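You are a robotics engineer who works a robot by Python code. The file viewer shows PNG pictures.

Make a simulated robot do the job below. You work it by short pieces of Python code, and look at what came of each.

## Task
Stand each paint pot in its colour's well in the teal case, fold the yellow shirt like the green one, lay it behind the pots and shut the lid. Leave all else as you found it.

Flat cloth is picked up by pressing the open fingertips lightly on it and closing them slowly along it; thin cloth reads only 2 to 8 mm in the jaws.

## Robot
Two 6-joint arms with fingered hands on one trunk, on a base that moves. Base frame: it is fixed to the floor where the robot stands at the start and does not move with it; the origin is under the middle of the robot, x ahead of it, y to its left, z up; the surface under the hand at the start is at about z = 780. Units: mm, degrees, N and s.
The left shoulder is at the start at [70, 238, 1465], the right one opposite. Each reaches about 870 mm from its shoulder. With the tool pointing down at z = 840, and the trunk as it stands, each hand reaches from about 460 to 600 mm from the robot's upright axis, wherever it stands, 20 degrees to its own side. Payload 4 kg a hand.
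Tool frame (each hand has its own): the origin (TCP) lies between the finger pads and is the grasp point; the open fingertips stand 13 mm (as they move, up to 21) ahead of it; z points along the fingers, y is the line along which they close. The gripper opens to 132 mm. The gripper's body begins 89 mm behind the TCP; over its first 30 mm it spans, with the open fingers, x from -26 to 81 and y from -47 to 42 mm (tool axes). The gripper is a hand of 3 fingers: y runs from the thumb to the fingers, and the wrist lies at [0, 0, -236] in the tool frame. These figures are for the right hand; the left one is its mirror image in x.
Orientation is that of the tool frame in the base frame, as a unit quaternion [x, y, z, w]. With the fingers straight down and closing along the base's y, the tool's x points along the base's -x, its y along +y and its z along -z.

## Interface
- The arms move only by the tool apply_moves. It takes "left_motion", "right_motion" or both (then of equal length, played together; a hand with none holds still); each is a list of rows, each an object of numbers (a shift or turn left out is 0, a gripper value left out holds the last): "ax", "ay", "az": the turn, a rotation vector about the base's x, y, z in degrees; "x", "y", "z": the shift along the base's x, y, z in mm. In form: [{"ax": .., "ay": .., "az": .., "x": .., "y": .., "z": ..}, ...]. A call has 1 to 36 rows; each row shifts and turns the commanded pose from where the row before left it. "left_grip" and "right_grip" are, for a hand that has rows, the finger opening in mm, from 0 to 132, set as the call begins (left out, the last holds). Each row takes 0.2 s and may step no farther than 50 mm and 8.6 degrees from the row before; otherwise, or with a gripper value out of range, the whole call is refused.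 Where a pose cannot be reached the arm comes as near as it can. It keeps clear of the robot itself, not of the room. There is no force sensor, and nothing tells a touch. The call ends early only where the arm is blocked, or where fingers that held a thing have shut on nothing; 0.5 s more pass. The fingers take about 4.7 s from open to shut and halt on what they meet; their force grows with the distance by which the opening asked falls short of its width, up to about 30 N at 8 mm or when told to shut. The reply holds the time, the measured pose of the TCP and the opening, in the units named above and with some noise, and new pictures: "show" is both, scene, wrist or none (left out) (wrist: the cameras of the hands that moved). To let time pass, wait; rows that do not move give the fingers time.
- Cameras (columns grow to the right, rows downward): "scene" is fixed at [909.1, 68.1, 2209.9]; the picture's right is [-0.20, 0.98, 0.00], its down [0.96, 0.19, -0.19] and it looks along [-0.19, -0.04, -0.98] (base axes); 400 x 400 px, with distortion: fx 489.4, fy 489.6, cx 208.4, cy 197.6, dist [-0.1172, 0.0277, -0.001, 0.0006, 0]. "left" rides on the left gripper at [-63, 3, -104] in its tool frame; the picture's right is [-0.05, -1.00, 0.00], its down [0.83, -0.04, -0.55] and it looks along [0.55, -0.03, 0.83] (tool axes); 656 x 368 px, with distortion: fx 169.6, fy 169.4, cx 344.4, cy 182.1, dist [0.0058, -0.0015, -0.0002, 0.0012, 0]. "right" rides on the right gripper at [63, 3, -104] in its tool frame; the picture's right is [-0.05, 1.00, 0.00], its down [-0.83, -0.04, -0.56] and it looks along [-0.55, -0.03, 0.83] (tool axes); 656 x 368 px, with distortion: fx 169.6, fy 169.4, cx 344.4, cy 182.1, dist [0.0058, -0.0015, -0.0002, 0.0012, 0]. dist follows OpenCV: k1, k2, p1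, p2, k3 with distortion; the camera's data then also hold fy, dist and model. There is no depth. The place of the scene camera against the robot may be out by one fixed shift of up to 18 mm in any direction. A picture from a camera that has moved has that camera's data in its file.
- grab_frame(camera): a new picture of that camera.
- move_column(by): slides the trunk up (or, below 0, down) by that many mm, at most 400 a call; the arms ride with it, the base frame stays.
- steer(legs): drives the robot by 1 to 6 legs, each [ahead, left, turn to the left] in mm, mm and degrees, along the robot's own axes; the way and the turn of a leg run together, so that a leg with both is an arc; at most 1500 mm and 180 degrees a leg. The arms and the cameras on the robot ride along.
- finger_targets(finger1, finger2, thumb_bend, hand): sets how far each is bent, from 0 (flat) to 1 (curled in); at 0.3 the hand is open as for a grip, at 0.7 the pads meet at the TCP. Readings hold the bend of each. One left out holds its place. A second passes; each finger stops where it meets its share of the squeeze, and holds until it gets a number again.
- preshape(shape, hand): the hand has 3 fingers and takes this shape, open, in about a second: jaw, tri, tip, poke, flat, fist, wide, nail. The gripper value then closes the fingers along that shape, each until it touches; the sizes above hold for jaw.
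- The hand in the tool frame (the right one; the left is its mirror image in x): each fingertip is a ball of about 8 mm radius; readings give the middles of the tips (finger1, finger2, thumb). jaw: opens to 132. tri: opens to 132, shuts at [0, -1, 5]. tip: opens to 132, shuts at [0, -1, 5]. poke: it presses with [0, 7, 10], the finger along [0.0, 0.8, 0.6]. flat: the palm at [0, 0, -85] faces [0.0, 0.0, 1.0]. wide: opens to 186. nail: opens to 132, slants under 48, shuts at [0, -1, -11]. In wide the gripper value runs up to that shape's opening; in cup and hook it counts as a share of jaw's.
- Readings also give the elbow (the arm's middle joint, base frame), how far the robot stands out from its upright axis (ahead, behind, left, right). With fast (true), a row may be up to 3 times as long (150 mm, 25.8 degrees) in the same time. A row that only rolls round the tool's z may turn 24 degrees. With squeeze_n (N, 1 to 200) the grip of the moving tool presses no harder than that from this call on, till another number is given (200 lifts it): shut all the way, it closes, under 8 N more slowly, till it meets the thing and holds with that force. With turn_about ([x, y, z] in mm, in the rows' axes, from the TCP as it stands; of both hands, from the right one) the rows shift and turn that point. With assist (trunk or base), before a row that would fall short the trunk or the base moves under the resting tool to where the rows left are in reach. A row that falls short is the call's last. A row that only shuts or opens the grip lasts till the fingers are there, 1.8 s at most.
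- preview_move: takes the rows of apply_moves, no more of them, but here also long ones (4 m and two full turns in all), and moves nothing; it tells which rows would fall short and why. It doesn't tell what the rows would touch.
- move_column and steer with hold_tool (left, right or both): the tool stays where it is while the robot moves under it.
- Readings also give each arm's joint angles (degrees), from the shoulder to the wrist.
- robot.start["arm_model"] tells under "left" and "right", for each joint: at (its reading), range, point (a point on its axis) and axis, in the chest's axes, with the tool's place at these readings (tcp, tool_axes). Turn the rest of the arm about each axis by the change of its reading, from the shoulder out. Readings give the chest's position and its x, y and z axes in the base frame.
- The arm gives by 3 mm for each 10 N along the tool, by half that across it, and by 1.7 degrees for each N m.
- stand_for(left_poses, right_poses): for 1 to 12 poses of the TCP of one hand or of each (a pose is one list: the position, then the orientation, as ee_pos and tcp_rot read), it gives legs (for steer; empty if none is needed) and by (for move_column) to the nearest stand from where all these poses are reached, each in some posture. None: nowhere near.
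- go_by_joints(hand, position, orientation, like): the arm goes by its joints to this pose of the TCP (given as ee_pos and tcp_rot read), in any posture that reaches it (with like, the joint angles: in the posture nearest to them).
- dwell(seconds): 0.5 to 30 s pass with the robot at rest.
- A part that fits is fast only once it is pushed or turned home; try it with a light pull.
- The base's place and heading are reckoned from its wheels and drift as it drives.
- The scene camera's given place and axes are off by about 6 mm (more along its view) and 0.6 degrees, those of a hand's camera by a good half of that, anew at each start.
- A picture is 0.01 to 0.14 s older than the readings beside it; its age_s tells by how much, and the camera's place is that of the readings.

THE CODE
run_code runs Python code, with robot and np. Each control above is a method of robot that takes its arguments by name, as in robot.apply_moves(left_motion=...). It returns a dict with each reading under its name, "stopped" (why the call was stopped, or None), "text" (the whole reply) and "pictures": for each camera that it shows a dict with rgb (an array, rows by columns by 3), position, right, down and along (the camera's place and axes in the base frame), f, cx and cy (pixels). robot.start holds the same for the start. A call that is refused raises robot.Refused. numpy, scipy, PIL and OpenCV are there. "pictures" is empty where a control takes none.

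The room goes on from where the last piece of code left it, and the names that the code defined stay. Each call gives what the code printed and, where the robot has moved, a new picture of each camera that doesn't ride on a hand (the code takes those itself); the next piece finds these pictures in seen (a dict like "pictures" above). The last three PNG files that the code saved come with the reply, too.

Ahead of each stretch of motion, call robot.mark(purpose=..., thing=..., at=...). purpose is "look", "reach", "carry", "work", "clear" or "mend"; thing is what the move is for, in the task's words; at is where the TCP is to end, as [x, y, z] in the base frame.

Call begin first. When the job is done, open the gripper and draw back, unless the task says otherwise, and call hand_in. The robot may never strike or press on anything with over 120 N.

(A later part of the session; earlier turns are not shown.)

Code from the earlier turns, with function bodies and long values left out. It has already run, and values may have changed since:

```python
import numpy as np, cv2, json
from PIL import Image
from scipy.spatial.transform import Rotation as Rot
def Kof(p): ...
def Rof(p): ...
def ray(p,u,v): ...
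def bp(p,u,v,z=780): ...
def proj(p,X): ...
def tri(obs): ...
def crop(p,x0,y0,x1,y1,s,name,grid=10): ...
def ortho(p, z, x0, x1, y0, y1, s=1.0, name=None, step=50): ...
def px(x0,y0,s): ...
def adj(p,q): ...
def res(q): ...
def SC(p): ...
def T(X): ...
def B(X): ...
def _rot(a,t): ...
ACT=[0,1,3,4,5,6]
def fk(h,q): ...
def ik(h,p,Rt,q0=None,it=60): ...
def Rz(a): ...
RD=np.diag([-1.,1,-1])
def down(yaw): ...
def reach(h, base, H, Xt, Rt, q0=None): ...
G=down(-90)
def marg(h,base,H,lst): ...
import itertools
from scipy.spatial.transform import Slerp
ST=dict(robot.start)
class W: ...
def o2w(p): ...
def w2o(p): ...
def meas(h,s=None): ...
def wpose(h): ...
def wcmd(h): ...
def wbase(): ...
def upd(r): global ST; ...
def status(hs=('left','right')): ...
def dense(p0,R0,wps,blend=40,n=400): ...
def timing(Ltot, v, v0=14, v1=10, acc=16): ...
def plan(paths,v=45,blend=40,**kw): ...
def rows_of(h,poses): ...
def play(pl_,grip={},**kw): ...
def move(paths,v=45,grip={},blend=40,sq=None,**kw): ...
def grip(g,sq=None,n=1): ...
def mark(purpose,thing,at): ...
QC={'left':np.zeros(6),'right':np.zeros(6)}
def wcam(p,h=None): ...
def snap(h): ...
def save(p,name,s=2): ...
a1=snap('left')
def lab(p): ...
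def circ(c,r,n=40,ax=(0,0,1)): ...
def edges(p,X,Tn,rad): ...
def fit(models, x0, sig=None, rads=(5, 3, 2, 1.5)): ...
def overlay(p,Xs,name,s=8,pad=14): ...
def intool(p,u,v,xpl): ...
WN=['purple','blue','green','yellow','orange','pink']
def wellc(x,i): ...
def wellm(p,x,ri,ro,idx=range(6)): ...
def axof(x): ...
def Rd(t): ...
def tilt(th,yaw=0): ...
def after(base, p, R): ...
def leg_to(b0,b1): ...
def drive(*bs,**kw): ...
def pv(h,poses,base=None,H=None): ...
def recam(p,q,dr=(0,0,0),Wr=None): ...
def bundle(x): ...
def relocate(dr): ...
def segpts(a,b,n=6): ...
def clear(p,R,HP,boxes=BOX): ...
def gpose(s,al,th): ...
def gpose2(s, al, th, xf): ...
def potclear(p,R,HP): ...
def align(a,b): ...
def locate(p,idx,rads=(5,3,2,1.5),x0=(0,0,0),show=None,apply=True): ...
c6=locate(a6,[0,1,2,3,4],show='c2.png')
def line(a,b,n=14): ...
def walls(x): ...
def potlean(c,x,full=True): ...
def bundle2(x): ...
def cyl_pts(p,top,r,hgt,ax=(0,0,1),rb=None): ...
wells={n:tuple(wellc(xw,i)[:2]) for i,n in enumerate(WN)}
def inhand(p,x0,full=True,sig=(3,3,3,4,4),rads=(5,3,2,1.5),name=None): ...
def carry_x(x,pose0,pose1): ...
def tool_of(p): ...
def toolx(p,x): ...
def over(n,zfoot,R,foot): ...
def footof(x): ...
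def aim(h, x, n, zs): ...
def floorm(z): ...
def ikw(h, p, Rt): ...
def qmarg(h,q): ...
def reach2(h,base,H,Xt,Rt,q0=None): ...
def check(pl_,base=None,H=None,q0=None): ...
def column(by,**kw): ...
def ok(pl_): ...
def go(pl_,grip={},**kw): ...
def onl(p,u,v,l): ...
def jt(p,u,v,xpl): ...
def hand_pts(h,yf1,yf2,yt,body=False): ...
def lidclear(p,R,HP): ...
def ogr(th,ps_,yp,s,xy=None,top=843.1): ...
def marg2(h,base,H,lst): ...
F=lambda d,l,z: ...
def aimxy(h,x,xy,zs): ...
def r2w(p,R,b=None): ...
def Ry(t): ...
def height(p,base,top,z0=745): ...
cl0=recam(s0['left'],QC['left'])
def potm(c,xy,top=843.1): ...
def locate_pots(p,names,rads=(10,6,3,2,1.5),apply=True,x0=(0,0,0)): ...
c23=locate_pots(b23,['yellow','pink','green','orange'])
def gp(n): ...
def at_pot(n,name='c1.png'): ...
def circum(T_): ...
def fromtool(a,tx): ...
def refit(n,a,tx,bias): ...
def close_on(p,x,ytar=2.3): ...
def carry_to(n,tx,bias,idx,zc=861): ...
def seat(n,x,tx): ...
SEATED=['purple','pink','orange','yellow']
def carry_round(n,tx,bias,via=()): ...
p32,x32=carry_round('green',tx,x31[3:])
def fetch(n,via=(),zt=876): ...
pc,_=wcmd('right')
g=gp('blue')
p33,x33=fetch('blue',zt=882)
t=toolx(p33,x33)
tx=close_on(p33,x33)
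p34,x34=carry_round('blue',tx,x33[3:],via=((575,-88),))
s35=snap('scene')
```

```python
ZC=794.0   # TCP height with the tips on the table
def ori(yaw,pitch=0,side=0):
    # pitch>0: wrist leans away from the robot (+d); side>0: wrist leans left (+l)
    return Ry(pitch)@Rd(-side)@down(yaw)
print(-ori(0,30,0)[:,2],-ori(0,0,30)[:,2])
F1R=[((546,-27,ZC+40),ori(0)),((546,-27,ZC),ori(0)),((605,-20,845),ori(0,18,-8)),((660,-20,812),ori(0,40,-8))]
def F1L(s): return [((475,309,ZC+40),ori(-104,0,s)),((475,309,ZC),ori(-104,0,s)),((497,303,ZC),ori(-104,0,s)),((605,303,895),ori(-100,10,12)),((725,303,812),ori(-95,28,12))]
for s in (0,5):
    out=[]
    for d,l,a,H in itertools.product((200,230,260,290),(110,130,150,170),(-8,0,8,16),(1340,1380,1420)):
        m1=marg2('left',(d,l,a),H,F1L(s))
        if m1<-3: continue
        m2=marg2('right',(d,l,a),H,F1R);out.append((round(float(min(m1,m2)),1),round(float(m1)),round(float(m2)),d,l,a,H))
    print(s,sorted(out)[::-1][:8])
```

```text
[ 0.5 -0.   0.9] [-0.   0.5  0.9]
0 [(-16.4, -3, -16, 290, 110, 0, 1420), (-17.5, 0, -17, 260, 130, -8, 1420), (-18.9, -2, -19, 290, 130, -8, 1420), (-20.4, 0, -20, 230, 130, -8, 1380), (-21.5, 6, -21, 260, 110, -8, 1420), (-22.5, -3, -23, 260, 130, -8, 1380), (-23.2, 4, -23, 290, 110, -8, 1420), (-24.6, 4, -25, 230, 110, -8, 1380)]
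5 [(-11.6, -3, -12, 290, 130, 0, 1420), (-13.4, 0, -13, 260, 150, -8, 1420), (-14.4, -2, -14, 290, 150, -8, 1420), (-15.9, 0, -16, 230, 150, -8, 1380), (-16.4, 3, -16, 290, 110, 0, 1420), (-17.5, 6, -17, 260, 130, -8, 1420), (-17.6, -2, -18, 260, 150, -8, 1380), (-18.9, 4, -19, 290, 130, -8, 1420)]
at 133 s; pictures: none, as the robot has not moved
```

```python
for b,H in (((240,135,0),1420),((260,135,0),1465)):
    for h,F_ in (('left',F1L(5)),('right',F1R)):
        for p,R in F_:
            q,m=reach2(h,b,H,p,R);print(H,h,p,np.round(q[ACT]).astype(int),int(m))
```

```text
1420 left (475, 309, 834.0) [-33 -12 115  -5 -83 -20] -2
1420 left (475, 309, 794.0) [-31 -10 107  -3 -77 -18] 0
1420 left (497, 303, 794.0) [-27 -10 105  -4 -78 -18] -1
1420 left (605, 303, 895) [  -2   -4  101    8 -109   -7] 4
1420 left (725, 303, 812) [ 51  -2   2  12 -81  -5] -41
1420 right (546, -27, 834.0) [-20 -17 106 -16 -86 -95] -7
1420 right (546, -27, 794.0) [-18 -14  98 -14 -80 -92] -5
1420 right (605, -20, 845) [   4   -8   84    1 -106  -87] 1
1420 right (660, -20, 812) [ 48  -4   2   8 -90 -86] -40
1465 left (475, 309, 834.0) [-34 -10 108  -3 -74 -18] 0
1465 left (475, 309, 794.0) [-31  -8  98  -2 -68 -17] 0
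1465 left (497, 303, 794.0) [-27  -9  96  -3 -69 -17] 0
1465 left (605, 303, 895) [  -6   -4   97    8 -101   -8] 5
1465 left (725, 303, 812) [ 35  -2  27  11 -90  -4] -51
1465 right (546, -27, 834.0) [-22 -15 100 -14 -78 -92] -5
1465 right (546, -27, 794.0) [-19 -12  90 -12 -71 -90] -3
1465 right (605, -20, 845) [  2  -7  79   2 -98 -87] 2
1465 right (660, -20, 812) [ 44  -4   2   8 -86 -86] -56
at 133 s; pictures: none, as the robot has not moved
```

```python
F1R=[((546,-30,ZC+25),ori(0,0,-8)),((546,-30,ZC),ori(0,0,-3)),((605,-22,845),ori(0,18,-12)),((660,-22,812),ori(0,35,-10))]
F1L=[((470,321,ZC+25),ori(-90,0,14)),((470,321,ZC),ori(-90,-2.5,10)),((490,321,ZC),ori(-90,-2.5,10)),((605,321,895),ori(-90,5,12)),((728,321,812),ori(-90,20,8))]
out=[]
for d,l,a,H in itertools.product((200,220,240,260,280),(130,140,150,160,170),(-5,0,5,10),(1340,1370,1400,1430)):
    m1=marg2('left',(d,l,a),H,F1L)
    if m1<-3: continue
    m2=marg2('right',(d,l,a),H,F1R);out.append((round(float(min(m1,m2)),1),round(float(m1)),round(float(m2)),d,l,a,H))
for o in sorted(out)[::-1][:10]: print(o)
```

```text
(1.0, 1, 2, 260, 160, 0, 1430)
(0.8, 1, 2, 280, 160, 0, 1430)
(0.5, 2, 0, 240, 130, 5, 1400)
(0.4, 0, 2, 280, 140, 5, 1430)
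(0.3, 3, 0, 260, 150, 0, 1430)
(0.2, 1, 0, 220, 130, 5, 1370)
(0.1, 3, 0, 280, 130, 5, 1430)
(0.1, 0, 2, 240, 160, 0, 1400)
(-0.0, 0, 3, 240, 140, 5, 1400)
(-0.1, 3, 0, 280, 150, 0, 1430)
at 133 s; pictures: none, as the robot has not moved
```

```python
bG=(262,156,0);HG=1430
rR=after(bG,(560,-50,915),ori(0,0,-8));rL=after(bG,(485,345,945),ori(-90,-8,14))
pc,Rc=wcmd('right');print(rR[0],rL[0])
pl_=plan({'right':[(np.r_[pc[:2]+[1.5,0],880],G),((545,-200,895),down(-50)),rR],'left':[rL]},v=49,blend=18,v0=14,v1=14)
check(pl_);print(ok(pl_));print([p.round().tolist() for p,R in pl_['left']][::3])
```

```text
[344.9 134.7 915. ] [ 31.2 386.2 945. ]
right margins [28, 32, 26, 23, 22, 23, 24, 24, 24, 25, 27, 30, 32, 31, 30, 29, 23, 16, 12, 9] max step 10 q end [-21.5   0.3   0.  115.7   8.3 -94.2 -89.3]
left margins [12, 12, 12, 12, 12, 13, 14, 14, 15, 16, 17, 17, 16, 15, 14, 14, 13, 13, 13, 13] max step 7 q end [-42.6   3.6   0.  131.3  16.5 -80.5   0.1]
True
[[19.0, 421.0, 975.0], [21.0, 416.0, 970.0], [23.0, 410.0, 965.0], [25.0, 404.0, 960.0], [27.0, 398.0, 955.0], [29.0, 392.0, 950.0], [31.0, 387.0, 945.0]]
at 133 s; pictures: scene
```

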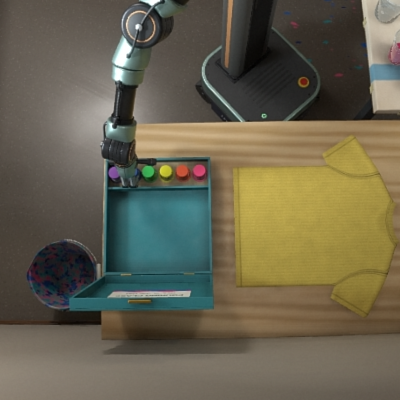

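```python
mark('reach','yellow shirt',(546,-30,ZC))
play(pl_,{'left':37,'right':37})
r=drive(bG);status()
a36=snap('left');b36=snap('right');s36=snap('scene');save(a36,'c1.png');save(b36,'c2.png');crop(s36,95,140,225,200,9,'c3.png')
```

```text
[[286.4, -42.2, -40.53]] 
t 140.6 base [263.8 158.2  -0.2] chest 1464.1
  left [480.2 344.1 945.8] err [0. 0. 0.] [0. 0. 0.] w 37.8 q [-42.5, 2.3, 0.0, 131.6, 15.7, -81.2, -0.9]
  right [549.8 -51.9 917.2] err [0. 0. 0.] [0. 0. 0.] w 34.6 q [-22.5, 1.7, 0.0, 116.8, 9.8, -93.9, -88.3]
at 141 s; pictures: scene, c1.png, c2.png, c3.png
```

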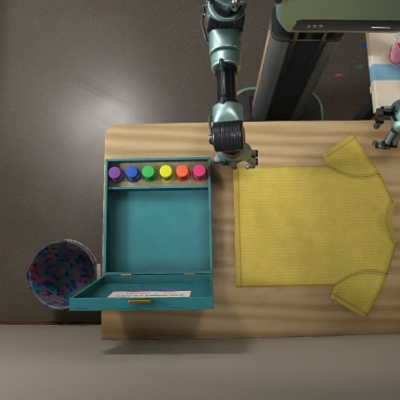

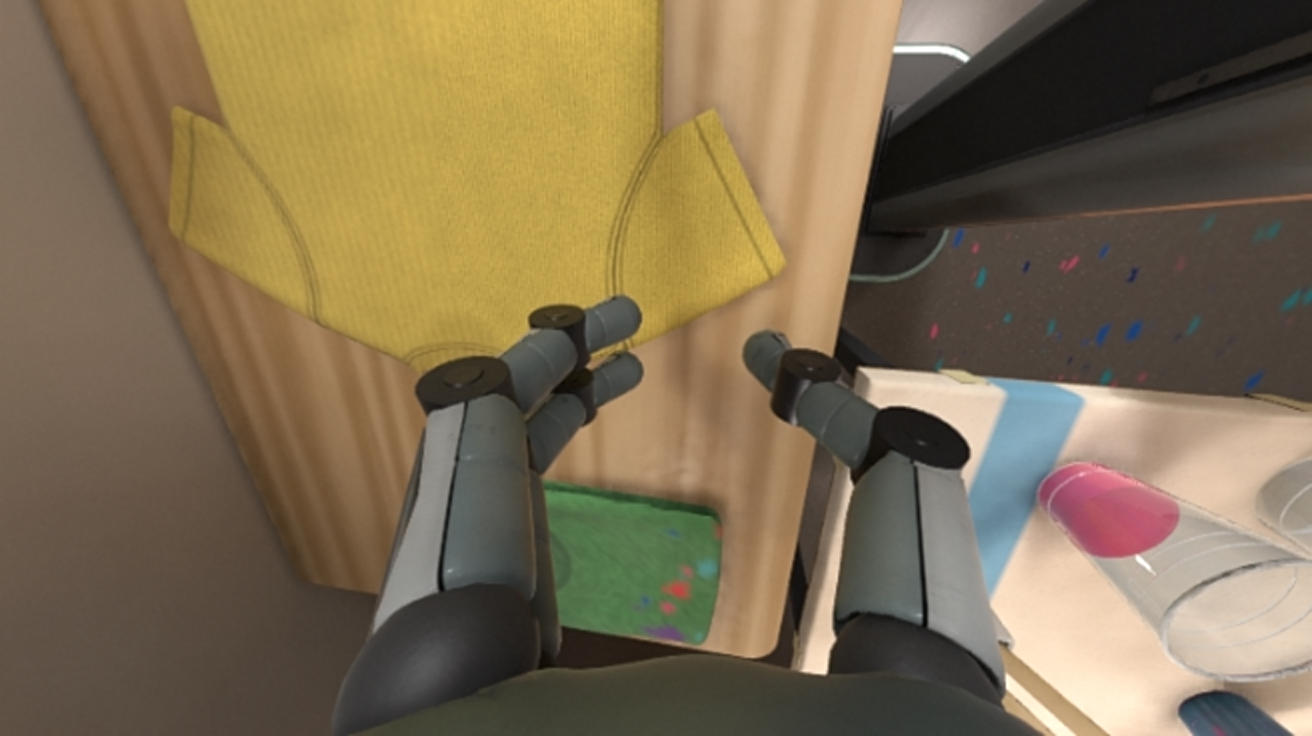

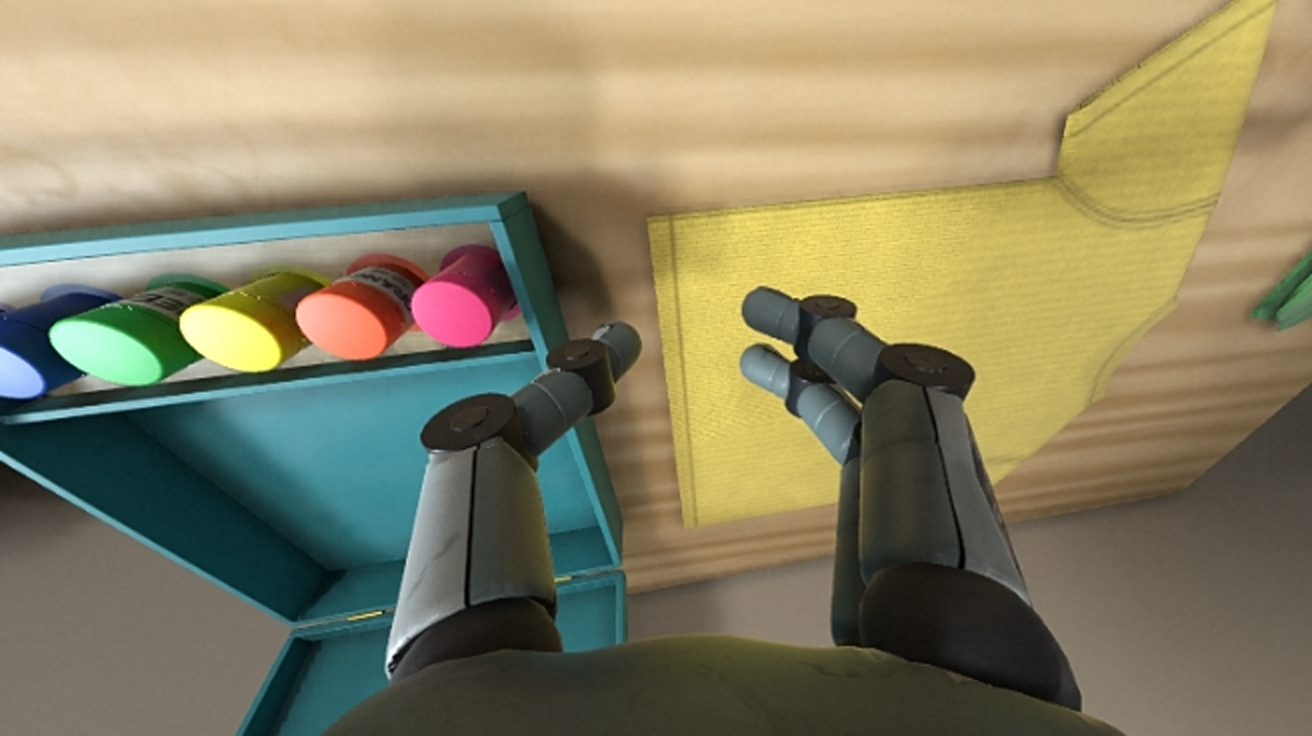

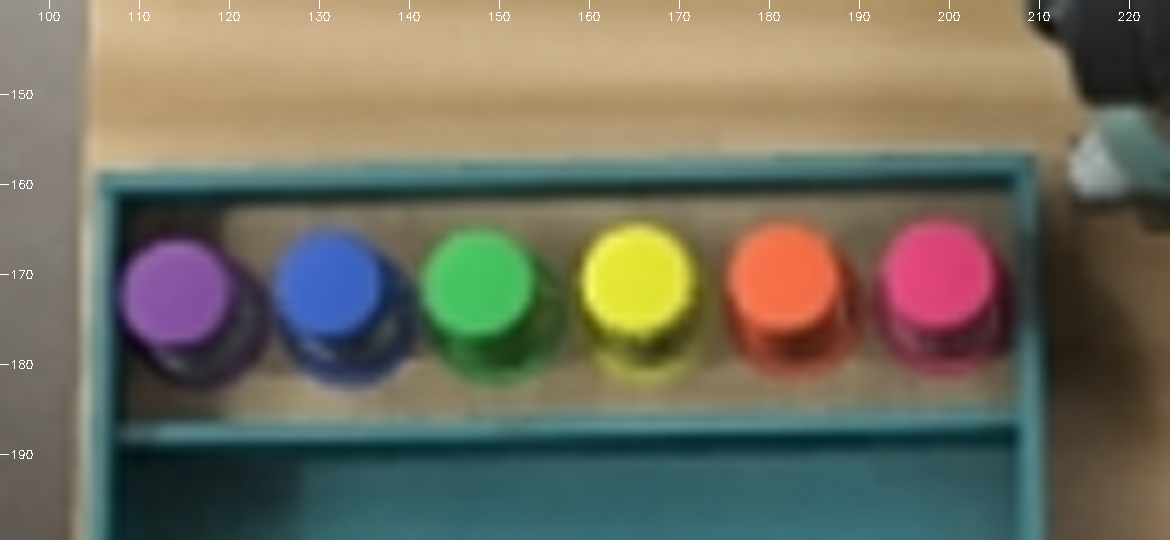

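```python
def casem(c,front=True,left=(530,840),pots_=WN[2:]):
    Ls=[line((512.4,-400,834.6),(512.4,-135,834.6)),line((519.2,-400,834.6),(519.2,-140,834.6))] if front else []
    Ls+=[line((left[0],-128.6,834.6),(left[1],-128.6,834.6)),line((left[0],-135.7,834.6),(left[1],-135.7,834.6))]
    Ls+=[circ([*wells[n],850.5],17.5,16) for n in pots_]
    X=np.concatenate([a for a,b in Ls]);return (c,X,np.concatenate([b for a,b in Ls]),np.ones(len(X)))
def locate_case(p,x0=(0,0,0),rads=(8,5,3,2,1.5),show='c3.png',apply=True,**k):
    p['W']=(W.R.copy(),W.t.copy())
    xd,e=fit(lambda x:[casem(recam(p,QC[p['h']],x),**k)],np.array(x0,float),sig=[20,20,1],rads=rads);c=recam(p,QC[p['h']],xd);print('drift',np.round(xd,2).tolist(),round(e,3))
    if show: overlay(c,[casem(c,**k)[1]],show)
    if apply: relocate(xd);c['W']=(W.R.copy(),W.t.copy())
    return c
print('before',bp(b36,324,108.3,782.5),bp(a36,393,134,782.5),bp(a36,357,54,782.5))
cb36=locate_case(b36);ca36=wcam(a36['raw'],'left')
print('hem corner',bp(cb36,324,108.3,782.5),'far hem',bp(cb36,341.5,264,782.5),'cuff',bp(ca36,393,134,782.5),bp(ca36,357,54,782.5));status()
```

```text
before [527.9 -56.2 782.5] [426.8 321.4 782.5] [489.2 218.8 782.5]
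drift [4.81, -0.04, -0.25] 0.24
hem corner [533.7 -56.1 782.5] far hem [894.8 -60.4 782.5] cuff [434.3 321.9 782.5] [496.2 219.  782.5]
t 140.6 base [270.6 159.5  -0.4] chest 1464.1
  left [487.7 344.4 945.8] err [0. 0. 0.] [0. 0. 0.] w 37.8 q [-42.5, 2.3, 0.0, 131.6, 15.7, -81.2, -0.9]
  right [555.6 -51.9 917.2] err [0. 0. 0.] [0. 0. 0.] w 34.6 q [-22.5, 1.7, 0.0, 116.8, 9.8, -93.9, -88.3]
at 141 s; pictures: c3.png
```

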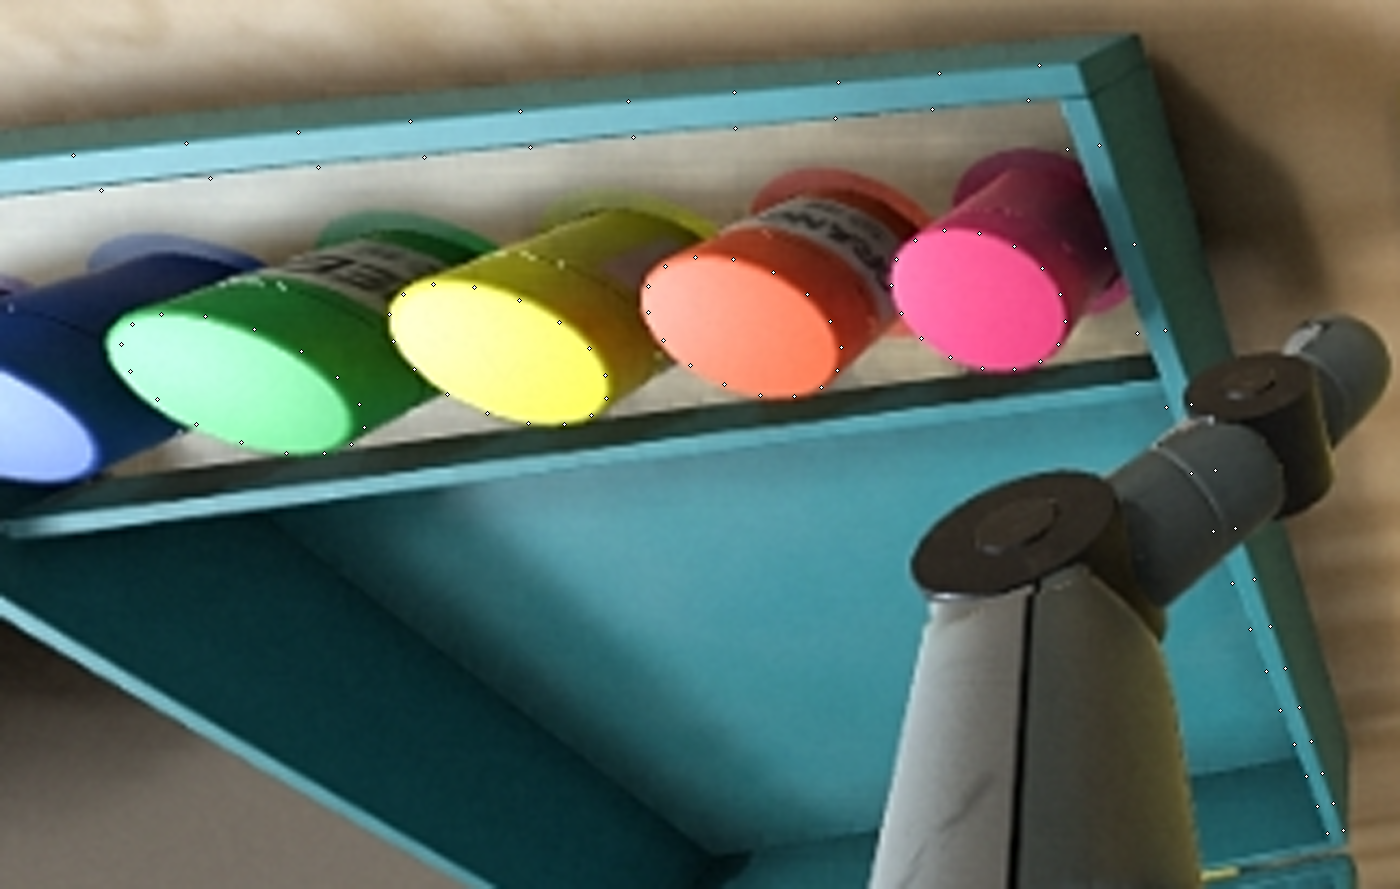

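```python
crop(cb36,305,90,355,125,16,'c1.png',5);crop(ca36,370,115,410,150,16,'c2.png',5)
ca1=recam(a1,QC['left'])
print('cuff',tri([(ca36,393,134),(c23,384,130.3),(cl0,273.3,183.3)]))
print('hem',tri([(cb36,324,108.3),(c23,122.3,13.5),(cl0,403,128.8),(c6,423.5,107)]))
b=wbase()
F1R=[((546,-27,ZC+25),ori(0,0,-8)),((546,-27,ZC),ori(0,0,-3)),((605,-20,845),ori(0,18,-12)),((660,-20,812),ori(0,35,-10))]
F1L=[((470,322,ZC+25),ori(-90,0,15)),((470,322,ZC),ori(-90,-2.5,11)),((490,322,ZC),ori(-90,-2.5,11)),((605,322,895),ori(-90,5,12)),((728,322,812),ori(-90,20,8))]
for H in (1445,1435,1425):
    print(H,[round(reach2('left',b,H,*x)[1],1) for x in F1L],[round(reach2('right',b,H,*x)[1],1) for x in F1R])
```

```text
cuff (array([433.1, 321.2, 779.5]), [array([ 0.5, -0.6]), array([ 0.1, -0.1]), array([-0.4, -0.2])])
hem (array([533.3, -58.5, 783.5]), [array([-1.8,  0. ]), array([1. , 0.4]), array([-0.7,  0.7]), array([-0.2,  1.5])])
1445 [np.float64(6.1), np.float64(2.9), np.float64(3.2), np.float64(3.8), np.float64(5.3)] [np.float64(4.8), np.float64(1.5), np.float64(7.2), np.float64(7.1)]
1435 [np.float64(6.0), np.float64(2.6), np.float64(2.9), np.float64(3.6), np.float64(5.2)] [np.float64(4.7), np.float64(1.1), np.float64(7.1), np.float64(7.0)]
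1425 [np.float64(5.8), np.float64(2.3), np.float64(2.5), np.float64(3.4), np.float64(5.1)] [np.float64(4.5), np.float64(0.8), np.float64(7.0), np.float64(6.9)]
at 141 s; pictures: c1.png, c2.png
```

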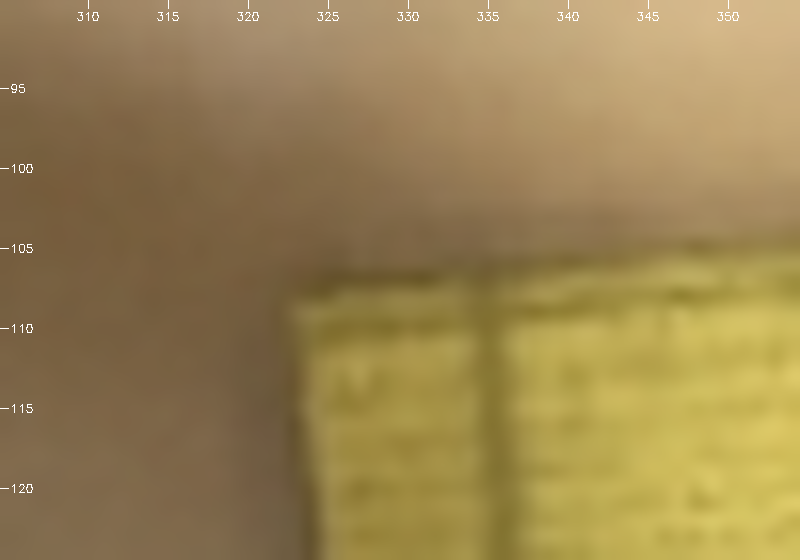

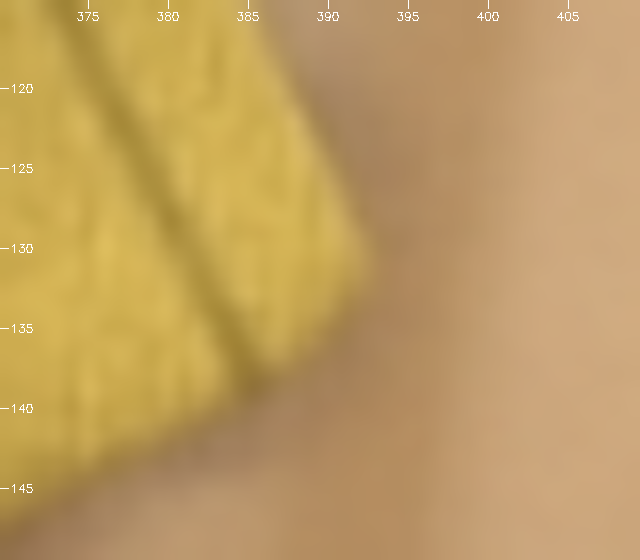

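```python
column(1412-ST['chest position'][2]);status()
RR1=ori(0,0,-4);RL1=ori(-90,-2.5,10)
pR1=np.array([547,-27,ZC]);pL1=np.array([471,322,ZC])
pl_=plan({'right':[(pR1+[0,-3,18],ori(0,0,-6)),(pR1,RR1)],'left':[(pL1+[0,3,18],ori(-90,-2.5,12)),(pL1,RL1)]},v=30,blend=8,v0=14,v1=4,acc=10)
go(pl_,{'right':38});status();print(ST['left_fingertips'],ST['right_fingertips'])
def tipz(h):
    p,R=wpose(h);return (p+np.array(ST[h+'_fingertips'])@R.T)
print(tipz('left'),tipz('right'))
a37=snap('left');b37=snap('right')
def duo(a,b_,name='c1.png',box=(200,70,500,270),s=3):
    x0,y0,x1,y1=box;Image.fromarray(np.vstack([cv2.resize(p['rgb'][y0:y1,x0:x1],None,fx=s,fy=s,interpolation=cv2.INTER_CUBIC) for p in (a,b_)])).save(name)
duo(a37,b37)
```

```text
t 141.8 base [271.1 159.4  -0.4] chest 1412.1
  left [489.8 343.9 893.7] err [0. 0. 0.] [0. 0. 0.] w 37.8 q [-42.5, 2.3, 0.0, 131.6, 15.7, -81.3, -0.9]
  right [557.4 -52.3 865.4] err [0. 0. 0.] [0. 0. 0.] w 34.6 q [-22.5, 1.6, 0.0, 117.0, 9.8, -94.1, -88.3]
right margins [9, 7, 5, 3, 2, 1, 1] max step 2 q end [-23.7  -7.8   0.  104.4  -3.2 -81.  -93. ]
left margins [10, 8, 5, 4, 2, 1, 1] max step 4 q end [-38.8  -8.2   0.  112.    4.  -71.5  -6.2]
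t 143.8 base [271.1 159.4  -0.4] chest 1412.4
  left [470.9 321.9 796.2] err [-0.1 -0.1  2.2] [ 0.  -0.3  0.3] w 38.3 q [-38.2, -8.2, 0.0, 112.3, 4.0, -72.0, -5.8]
  right [547.5 -28.2 796.6] err [ 0.5 -1.2  2.6] [-0.5 -0.  -0.2] w 39.1 q [-22.6, -8.0, 0.0, 104.3, -3.9, -81.8, -92.9]
[[-11.6, 25.5, 5.0], [12.2, 26.4, 5.8], [-0.6, -28.2, 4.3]] [[11.7, 27.2, 5.0], [-12.2, 26.9, 5.3], [-0.1, -27.4, 2.5]]
[[496.6 309.7 794.5]
 [497.6 333.  789.7]
 [443.  320.4 790.7]] [[535.9  -0.7 793.2]
 [559.8  -1.  792.9]
 [547.6 -55.4 792.5]]
at 144 s; pictures: scene, c1.png
```

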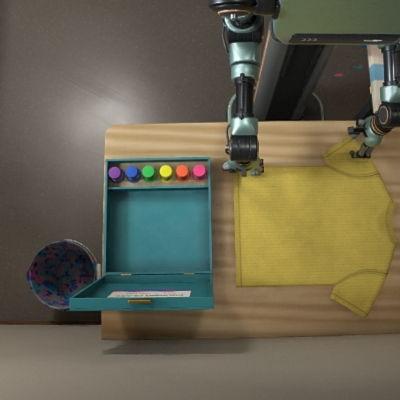

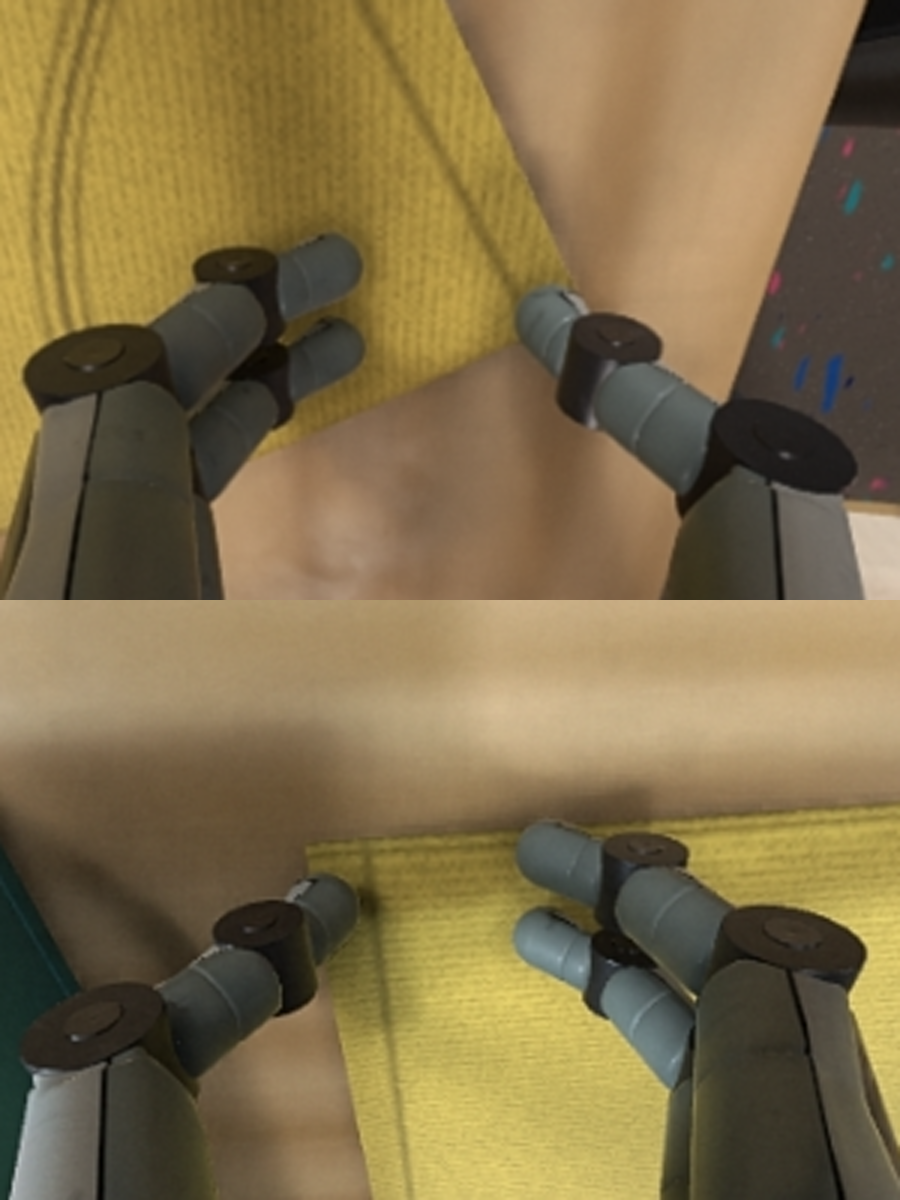

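```python
mark('work','yellow shirt',(660,-20,812))
def lin(h,dp,n,hold=0,R=None):
    p,Rc=wcmd(h);sl=Slerp([0,1],Rot.from_matrix([Rc,Rc if R is None else R]))
    return [(p+np.array(dp)*(k+1)/n,sl((k+1)/n).as_matrix()) for k in range(n)]+[(p+np.array(dp),sl(1).as_matrix())]*hold
go({'left':lin('left',(18,0,0),7,2),'right':lin('right',(0,8,0),7,2,ori(0,0,-5))},{'left':0,'right':0},squeeze_n=200);status();print(ST['left_fingertips'],ST['right_fingertips'])
a38=snap('left');b38=snap('right');duo(a38,b38)
```

```text
left margins [1, 1, 1, 1, 1, 1, 1, 1, 1] max step 0 q end [-35.7  -7.9   0.  110.7   3.9 -73.1  -5.6]
right margins [1, 1, 1, 1, 1, 1, 0, 0, 0] max step 1 q end [-23.7  -8.6   0.  104.2  -2.9 -80.8 -93.4]
t 146.1 base [271.1 159.4  -0.4] chest 1412.2
  left [490.9 321.8 796.8] err [ 1.9 -0.2  2.8] [ 0.  -0.4  0.3] w 0.0 q [-35.0, -8.1, 0.0, 111.0, 3.7, -73.6, -5.2]
  right [547.6 -19.7 796.7] err [ 0.6 -0.7  2.7] [-0.3 -0.2 -0.2] w 0.0 q [-22.7, -8.7, 0.0, 104.3, -3.3, -81.5, -93.3]
[[-12.0, 5.3, 5.4], [11.9, 6.9, 5.2], [-0.1, -8.4, 5.2]] [[12.3, 3.0, 5.7], [-11.4, 4.4, 5.5], [0.2, -4.8, 4.1]]
at 147 s; pictures: scene, c1.png
```

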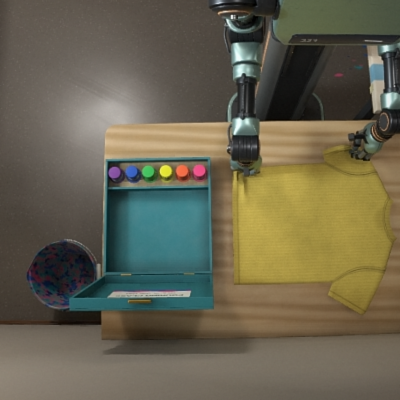

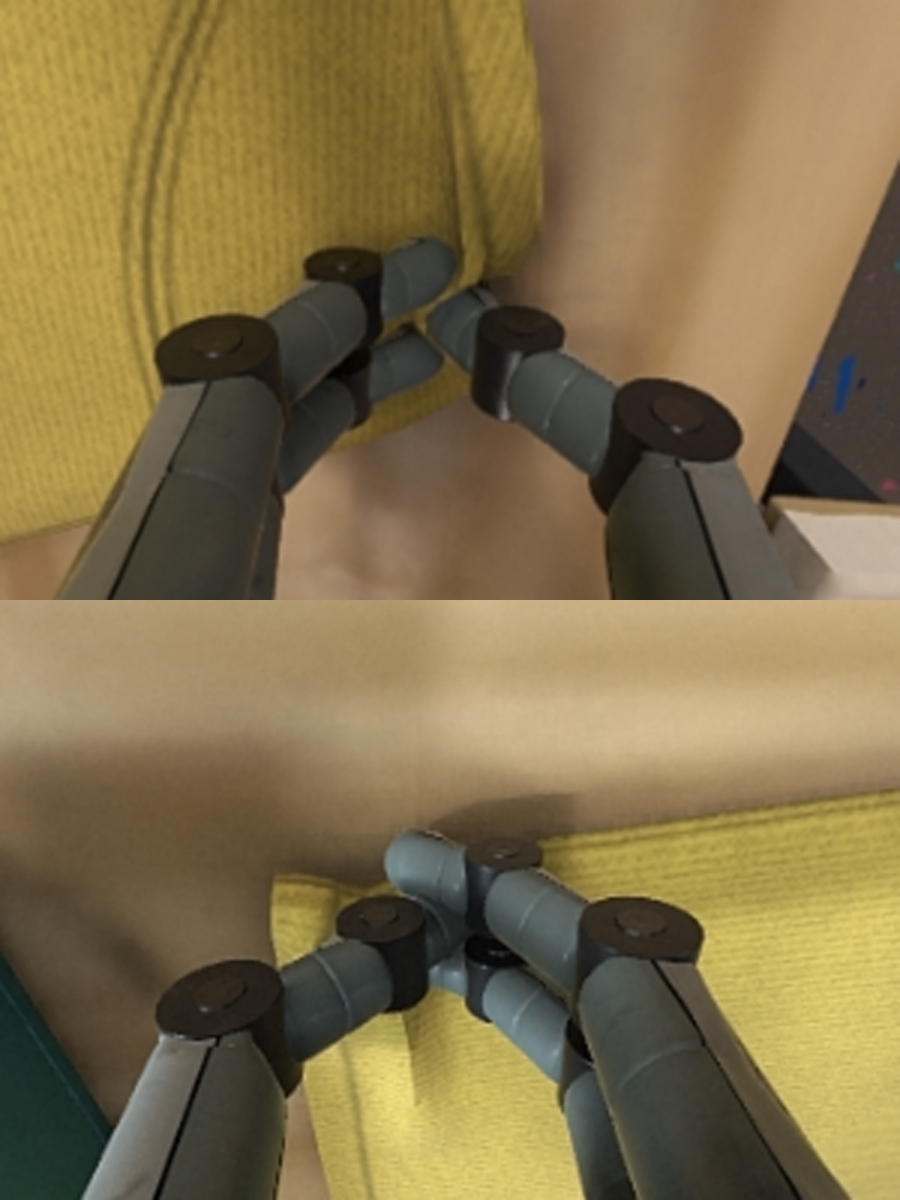

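```python
print(ST['left_width'],ST['right_width'])
pl0,Rl0=wcmd('left');pr0,Rr0=wcmd('right')
go(plan({'left':[(pl0+[10,0,42],ori(-90,-2,12))],'right':[(pr0+[6,0,27],ori(0,2,-7))]},v=14,v0=6,v1=6,acc=6));status();print(ST['left_fingertips'],ST['right_fingertips'])
a39=snap('left');b39=snap('right');duo(a39,b39,box=(170,30,530,270))
s39=snap('scene');ortho(s39,783,380,1060,-140,480,1.3,'c2.png')
```

```text
0.0 0.0
left margins [1, 1, 2, 2, 2] max step 2 q end [-35.7  -7.1   0.  118.4   6.4 -81.5  -4.9]
right margins [1, 1, 1, 1, 2] max step 2 q end [-22.1  -7.5   0.  108.1  -0.  -88.4 -93. ]
t 149.0 base [271.1 159.4  -0.4] chest 1412.1
  left [498.9 321.8 835.8] err [-0.1 -0.2 -0.2] [-0.1 -0.  -0.3] w 0.0 q [-34.9, -7.0, 0.0, 118.2, 6.6, -81.9, -4.9]
  right [553.4 -19.1 820.3] err [ 0.4 -0.1 -0.7] [ 0.1 -0.  -0. ] w 0.0 q [-21.1, -7.3, 0.0, 107.5, 0.1, -88.6, -92.9]
[[-12.3, 3.2, 6.2], [12.2, 6.4, 4.1], [-0.1, -5.8, 4.3]] [[12.2, -0.1, 4.0], [-12.3, -0.9, 2.8], [0.0, -0.7, 0.4]]
at 149 s; pictures: scene, c1.png, c2.png
```

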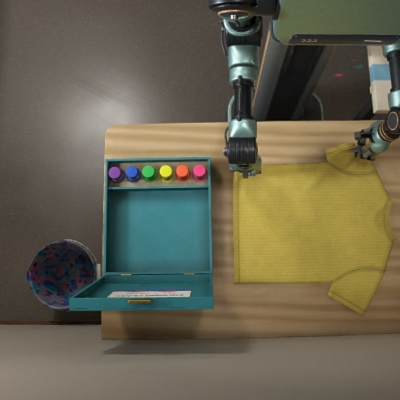

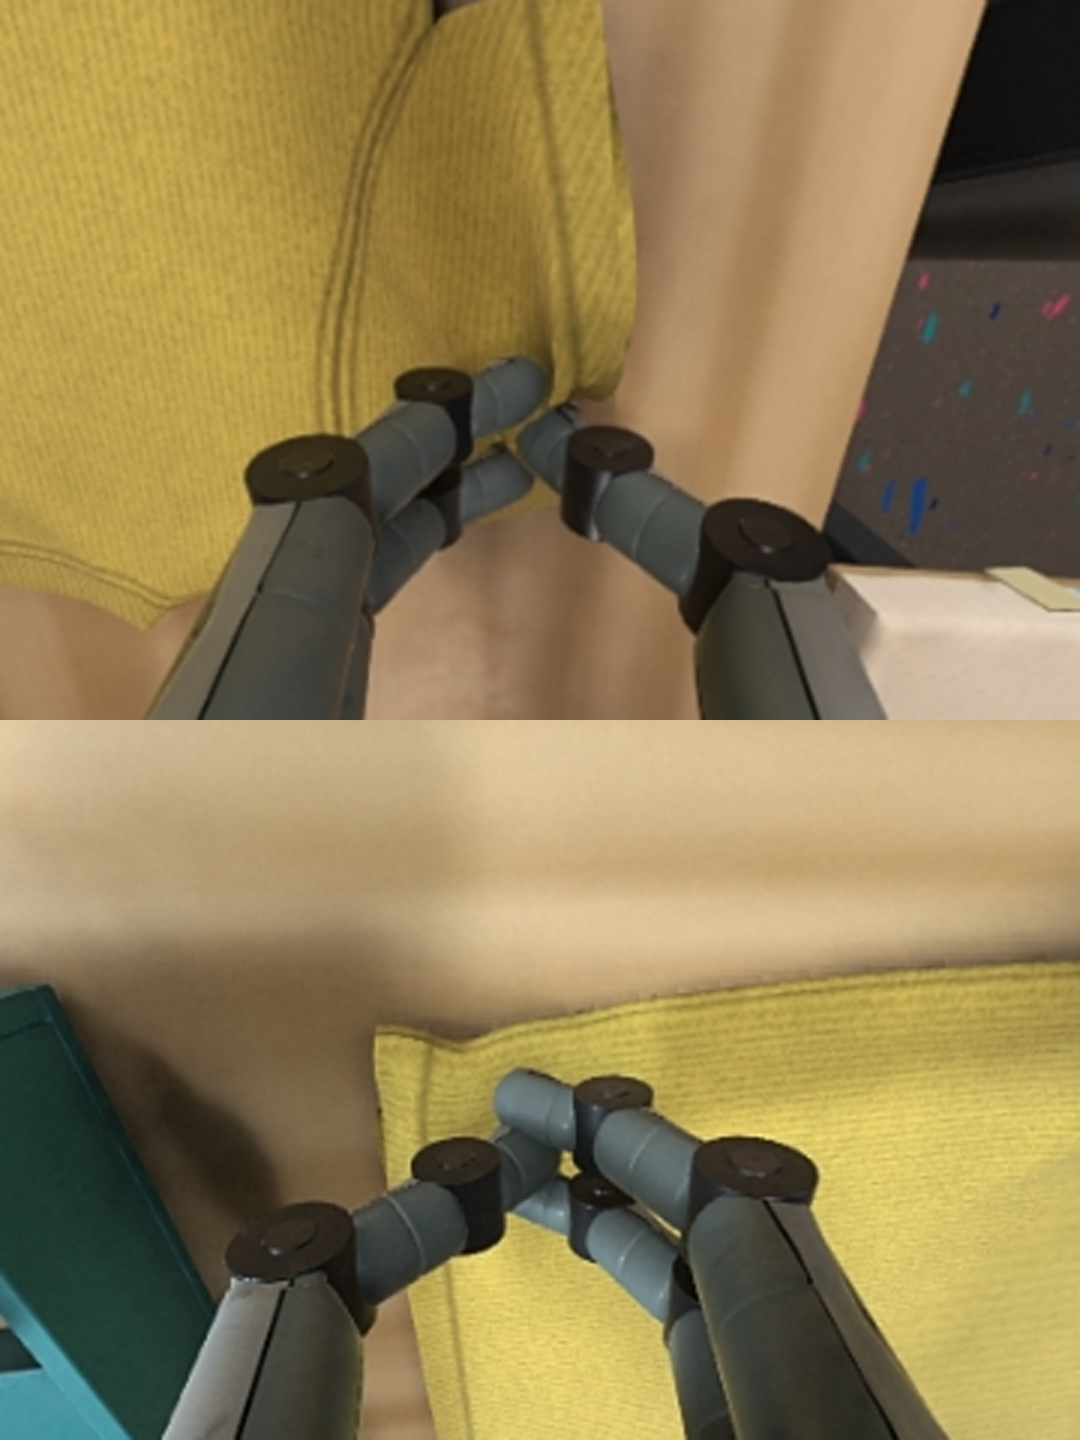

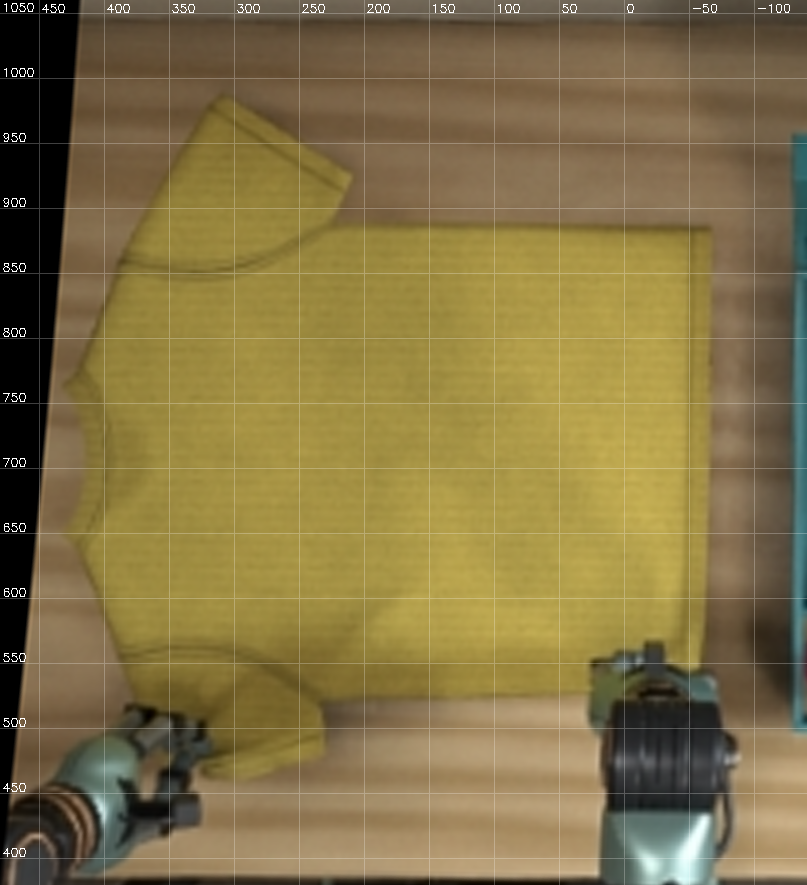

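```python
save(a39,'c1.png');save(b39,'c2.png')
duo(b38,b39,'c3.png',box=(270,110,410,220),s=6)
print(bp(b38,291,161.5,784),bp(b39,295,132,784),bp(b37,302,151.5,784))
```

```text
[536.9 -54.5 784. ] [528.9 -51.7 784. ] [532.1 -55.7 784. ]
at 149 s; pictures: c1.png, c2.png, c3.png
```

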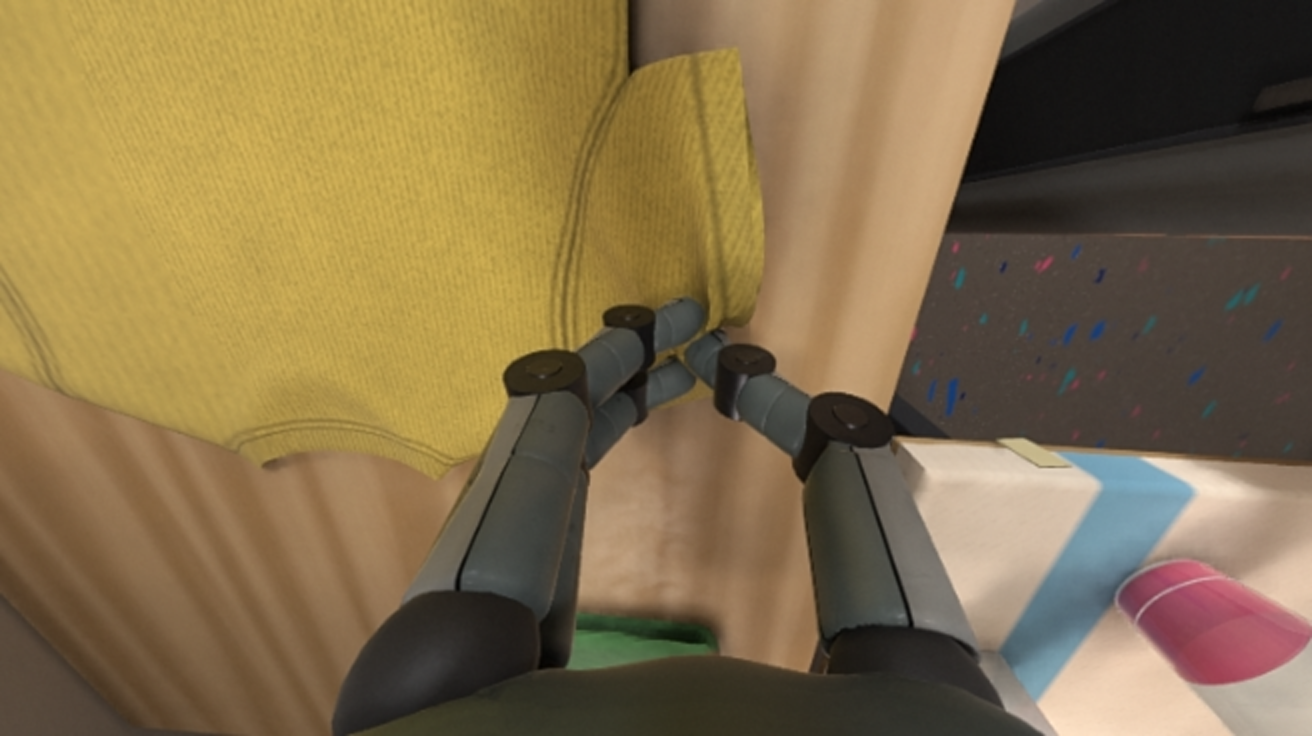

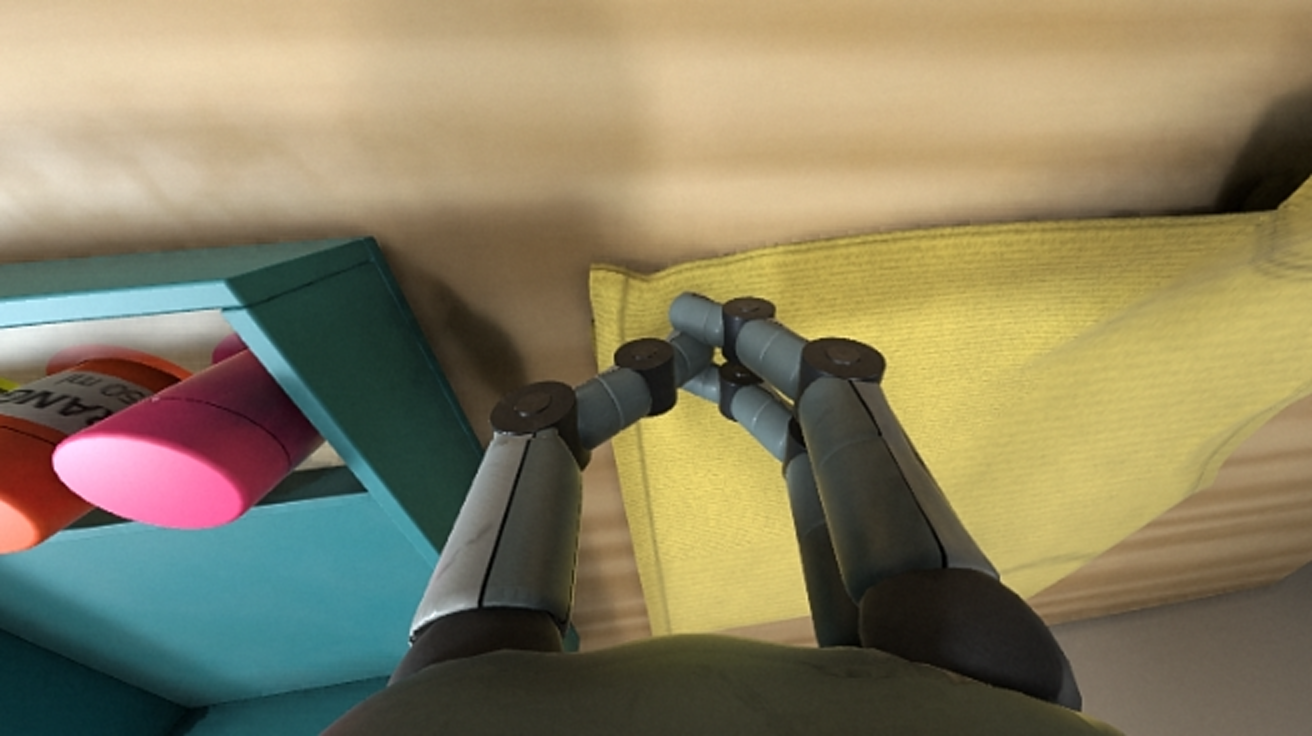

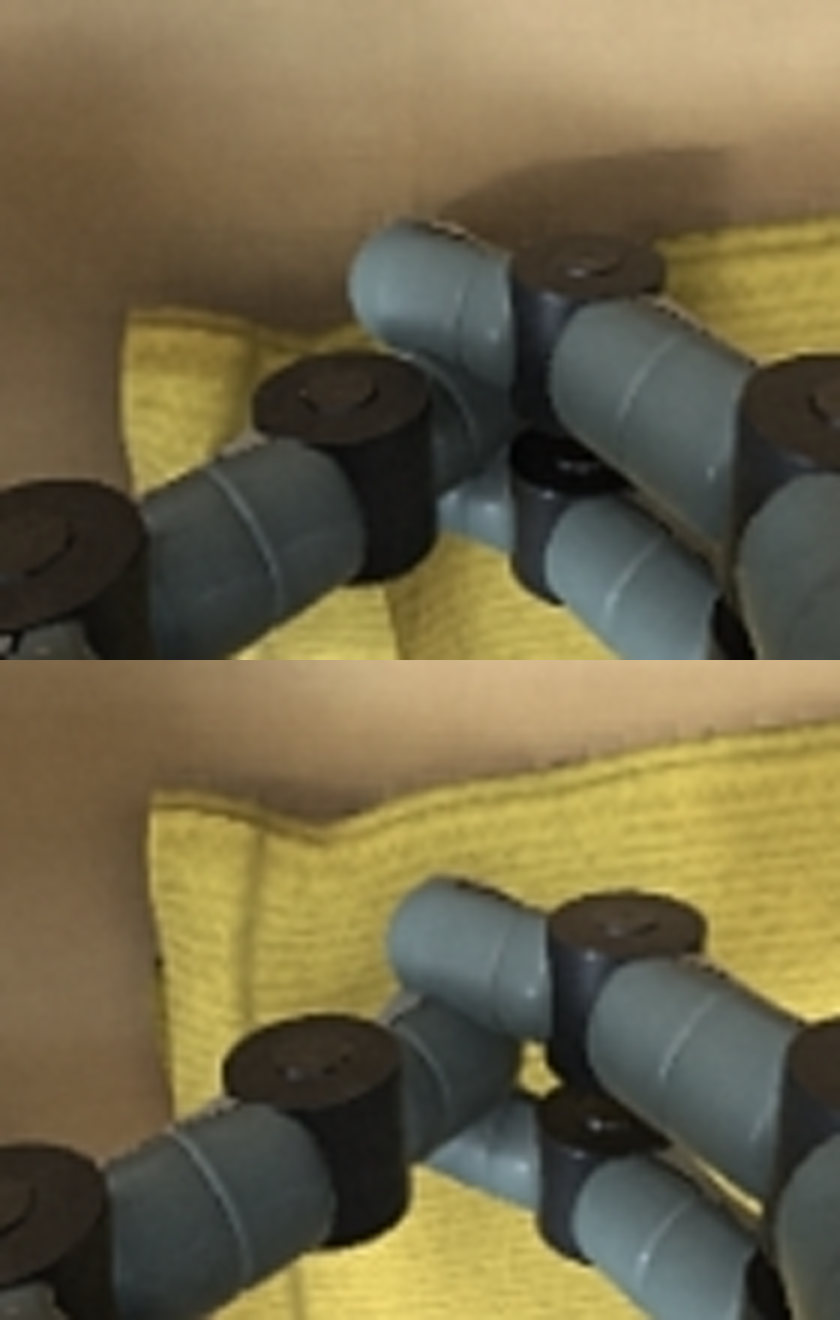

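```python
def ori2(yaw,lean,roll): return Rz(yaw)@Ry(lean)@Rd(-roll)@RD    # lean about the closing axis, roll<0: thumb lower
TIPS=lambda w:np.array([[12,w/2+7.7,5.3],[-12,w/2+7.7,5.3],[0,-w/2-8.3,3.9]])
def tcp_for(xy,R,w,zt):
    # TCP so that the lowest tip's middle is at height zt
    return np.array([xy[0],xy[1],zt-(TIPS(w)@R.T)[:,2].min()])
Rr=ori2(-15,8,-2.7);pr=tcp_for((547,-15),Rr,48,794);print(pr,pr+TIPS(48)@Rr.T,reach2('right',wbase(),1412,pr,Rr))
pc,_=wcmd('right')
mark('mend','yellow shirt',pr)
pl_=plan({'right':[(pr+[0,0,14],Rr)]},v=16,v0=10,v1=10);pl_['right']+=[(pr+[0,0,z],Rr) for z in (10,7,4,2,0)]
go(pl_,{'right':48});status(['right']);print(tipz('right'),ST['right_fingertips'])
b40=snap('right');crop(b40,230,90,470,250,5,'c1.png')
```

```text
[547.  -15.  799.4] [[543.3  19.  797.3]
 [566.2  12.9 794. ]
 [538.  -45.8 794.1]] (array([-18.8,  -9.2,   0. , 101.4,  -4.4, -89.8, -77.3]), np.float64(-0.24902141514320775))
right margins [1, 1, 0, 0, 0, -1, -1, -1, -1, 0, 0, 0] max step 2 q end [-18.8  -9.2   0.  101.4  -4.4 -89.8 -77.3]
t 152.5 base [271.1 159.4  -0.4] chest 1412.1
  right [546.8 -14.9 799. ] err [-0.2  0.1 -0.4] [-0.  -0.3  0.2] w 48.2 q [-18.1, -9.3, 0.0, 101.0, -4.6, -89.7, -77.6]
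[[544.   20.1 795.6]
 [566.2  13.1 794. ]
 [538.  -46.1 793. ]] [[11.1, 32.8, 6.5], [-12.2, 31.8, 4.9], [-0.3, -32.7, 4.5]]
at 152 s; pictures: scene, c1.png
```

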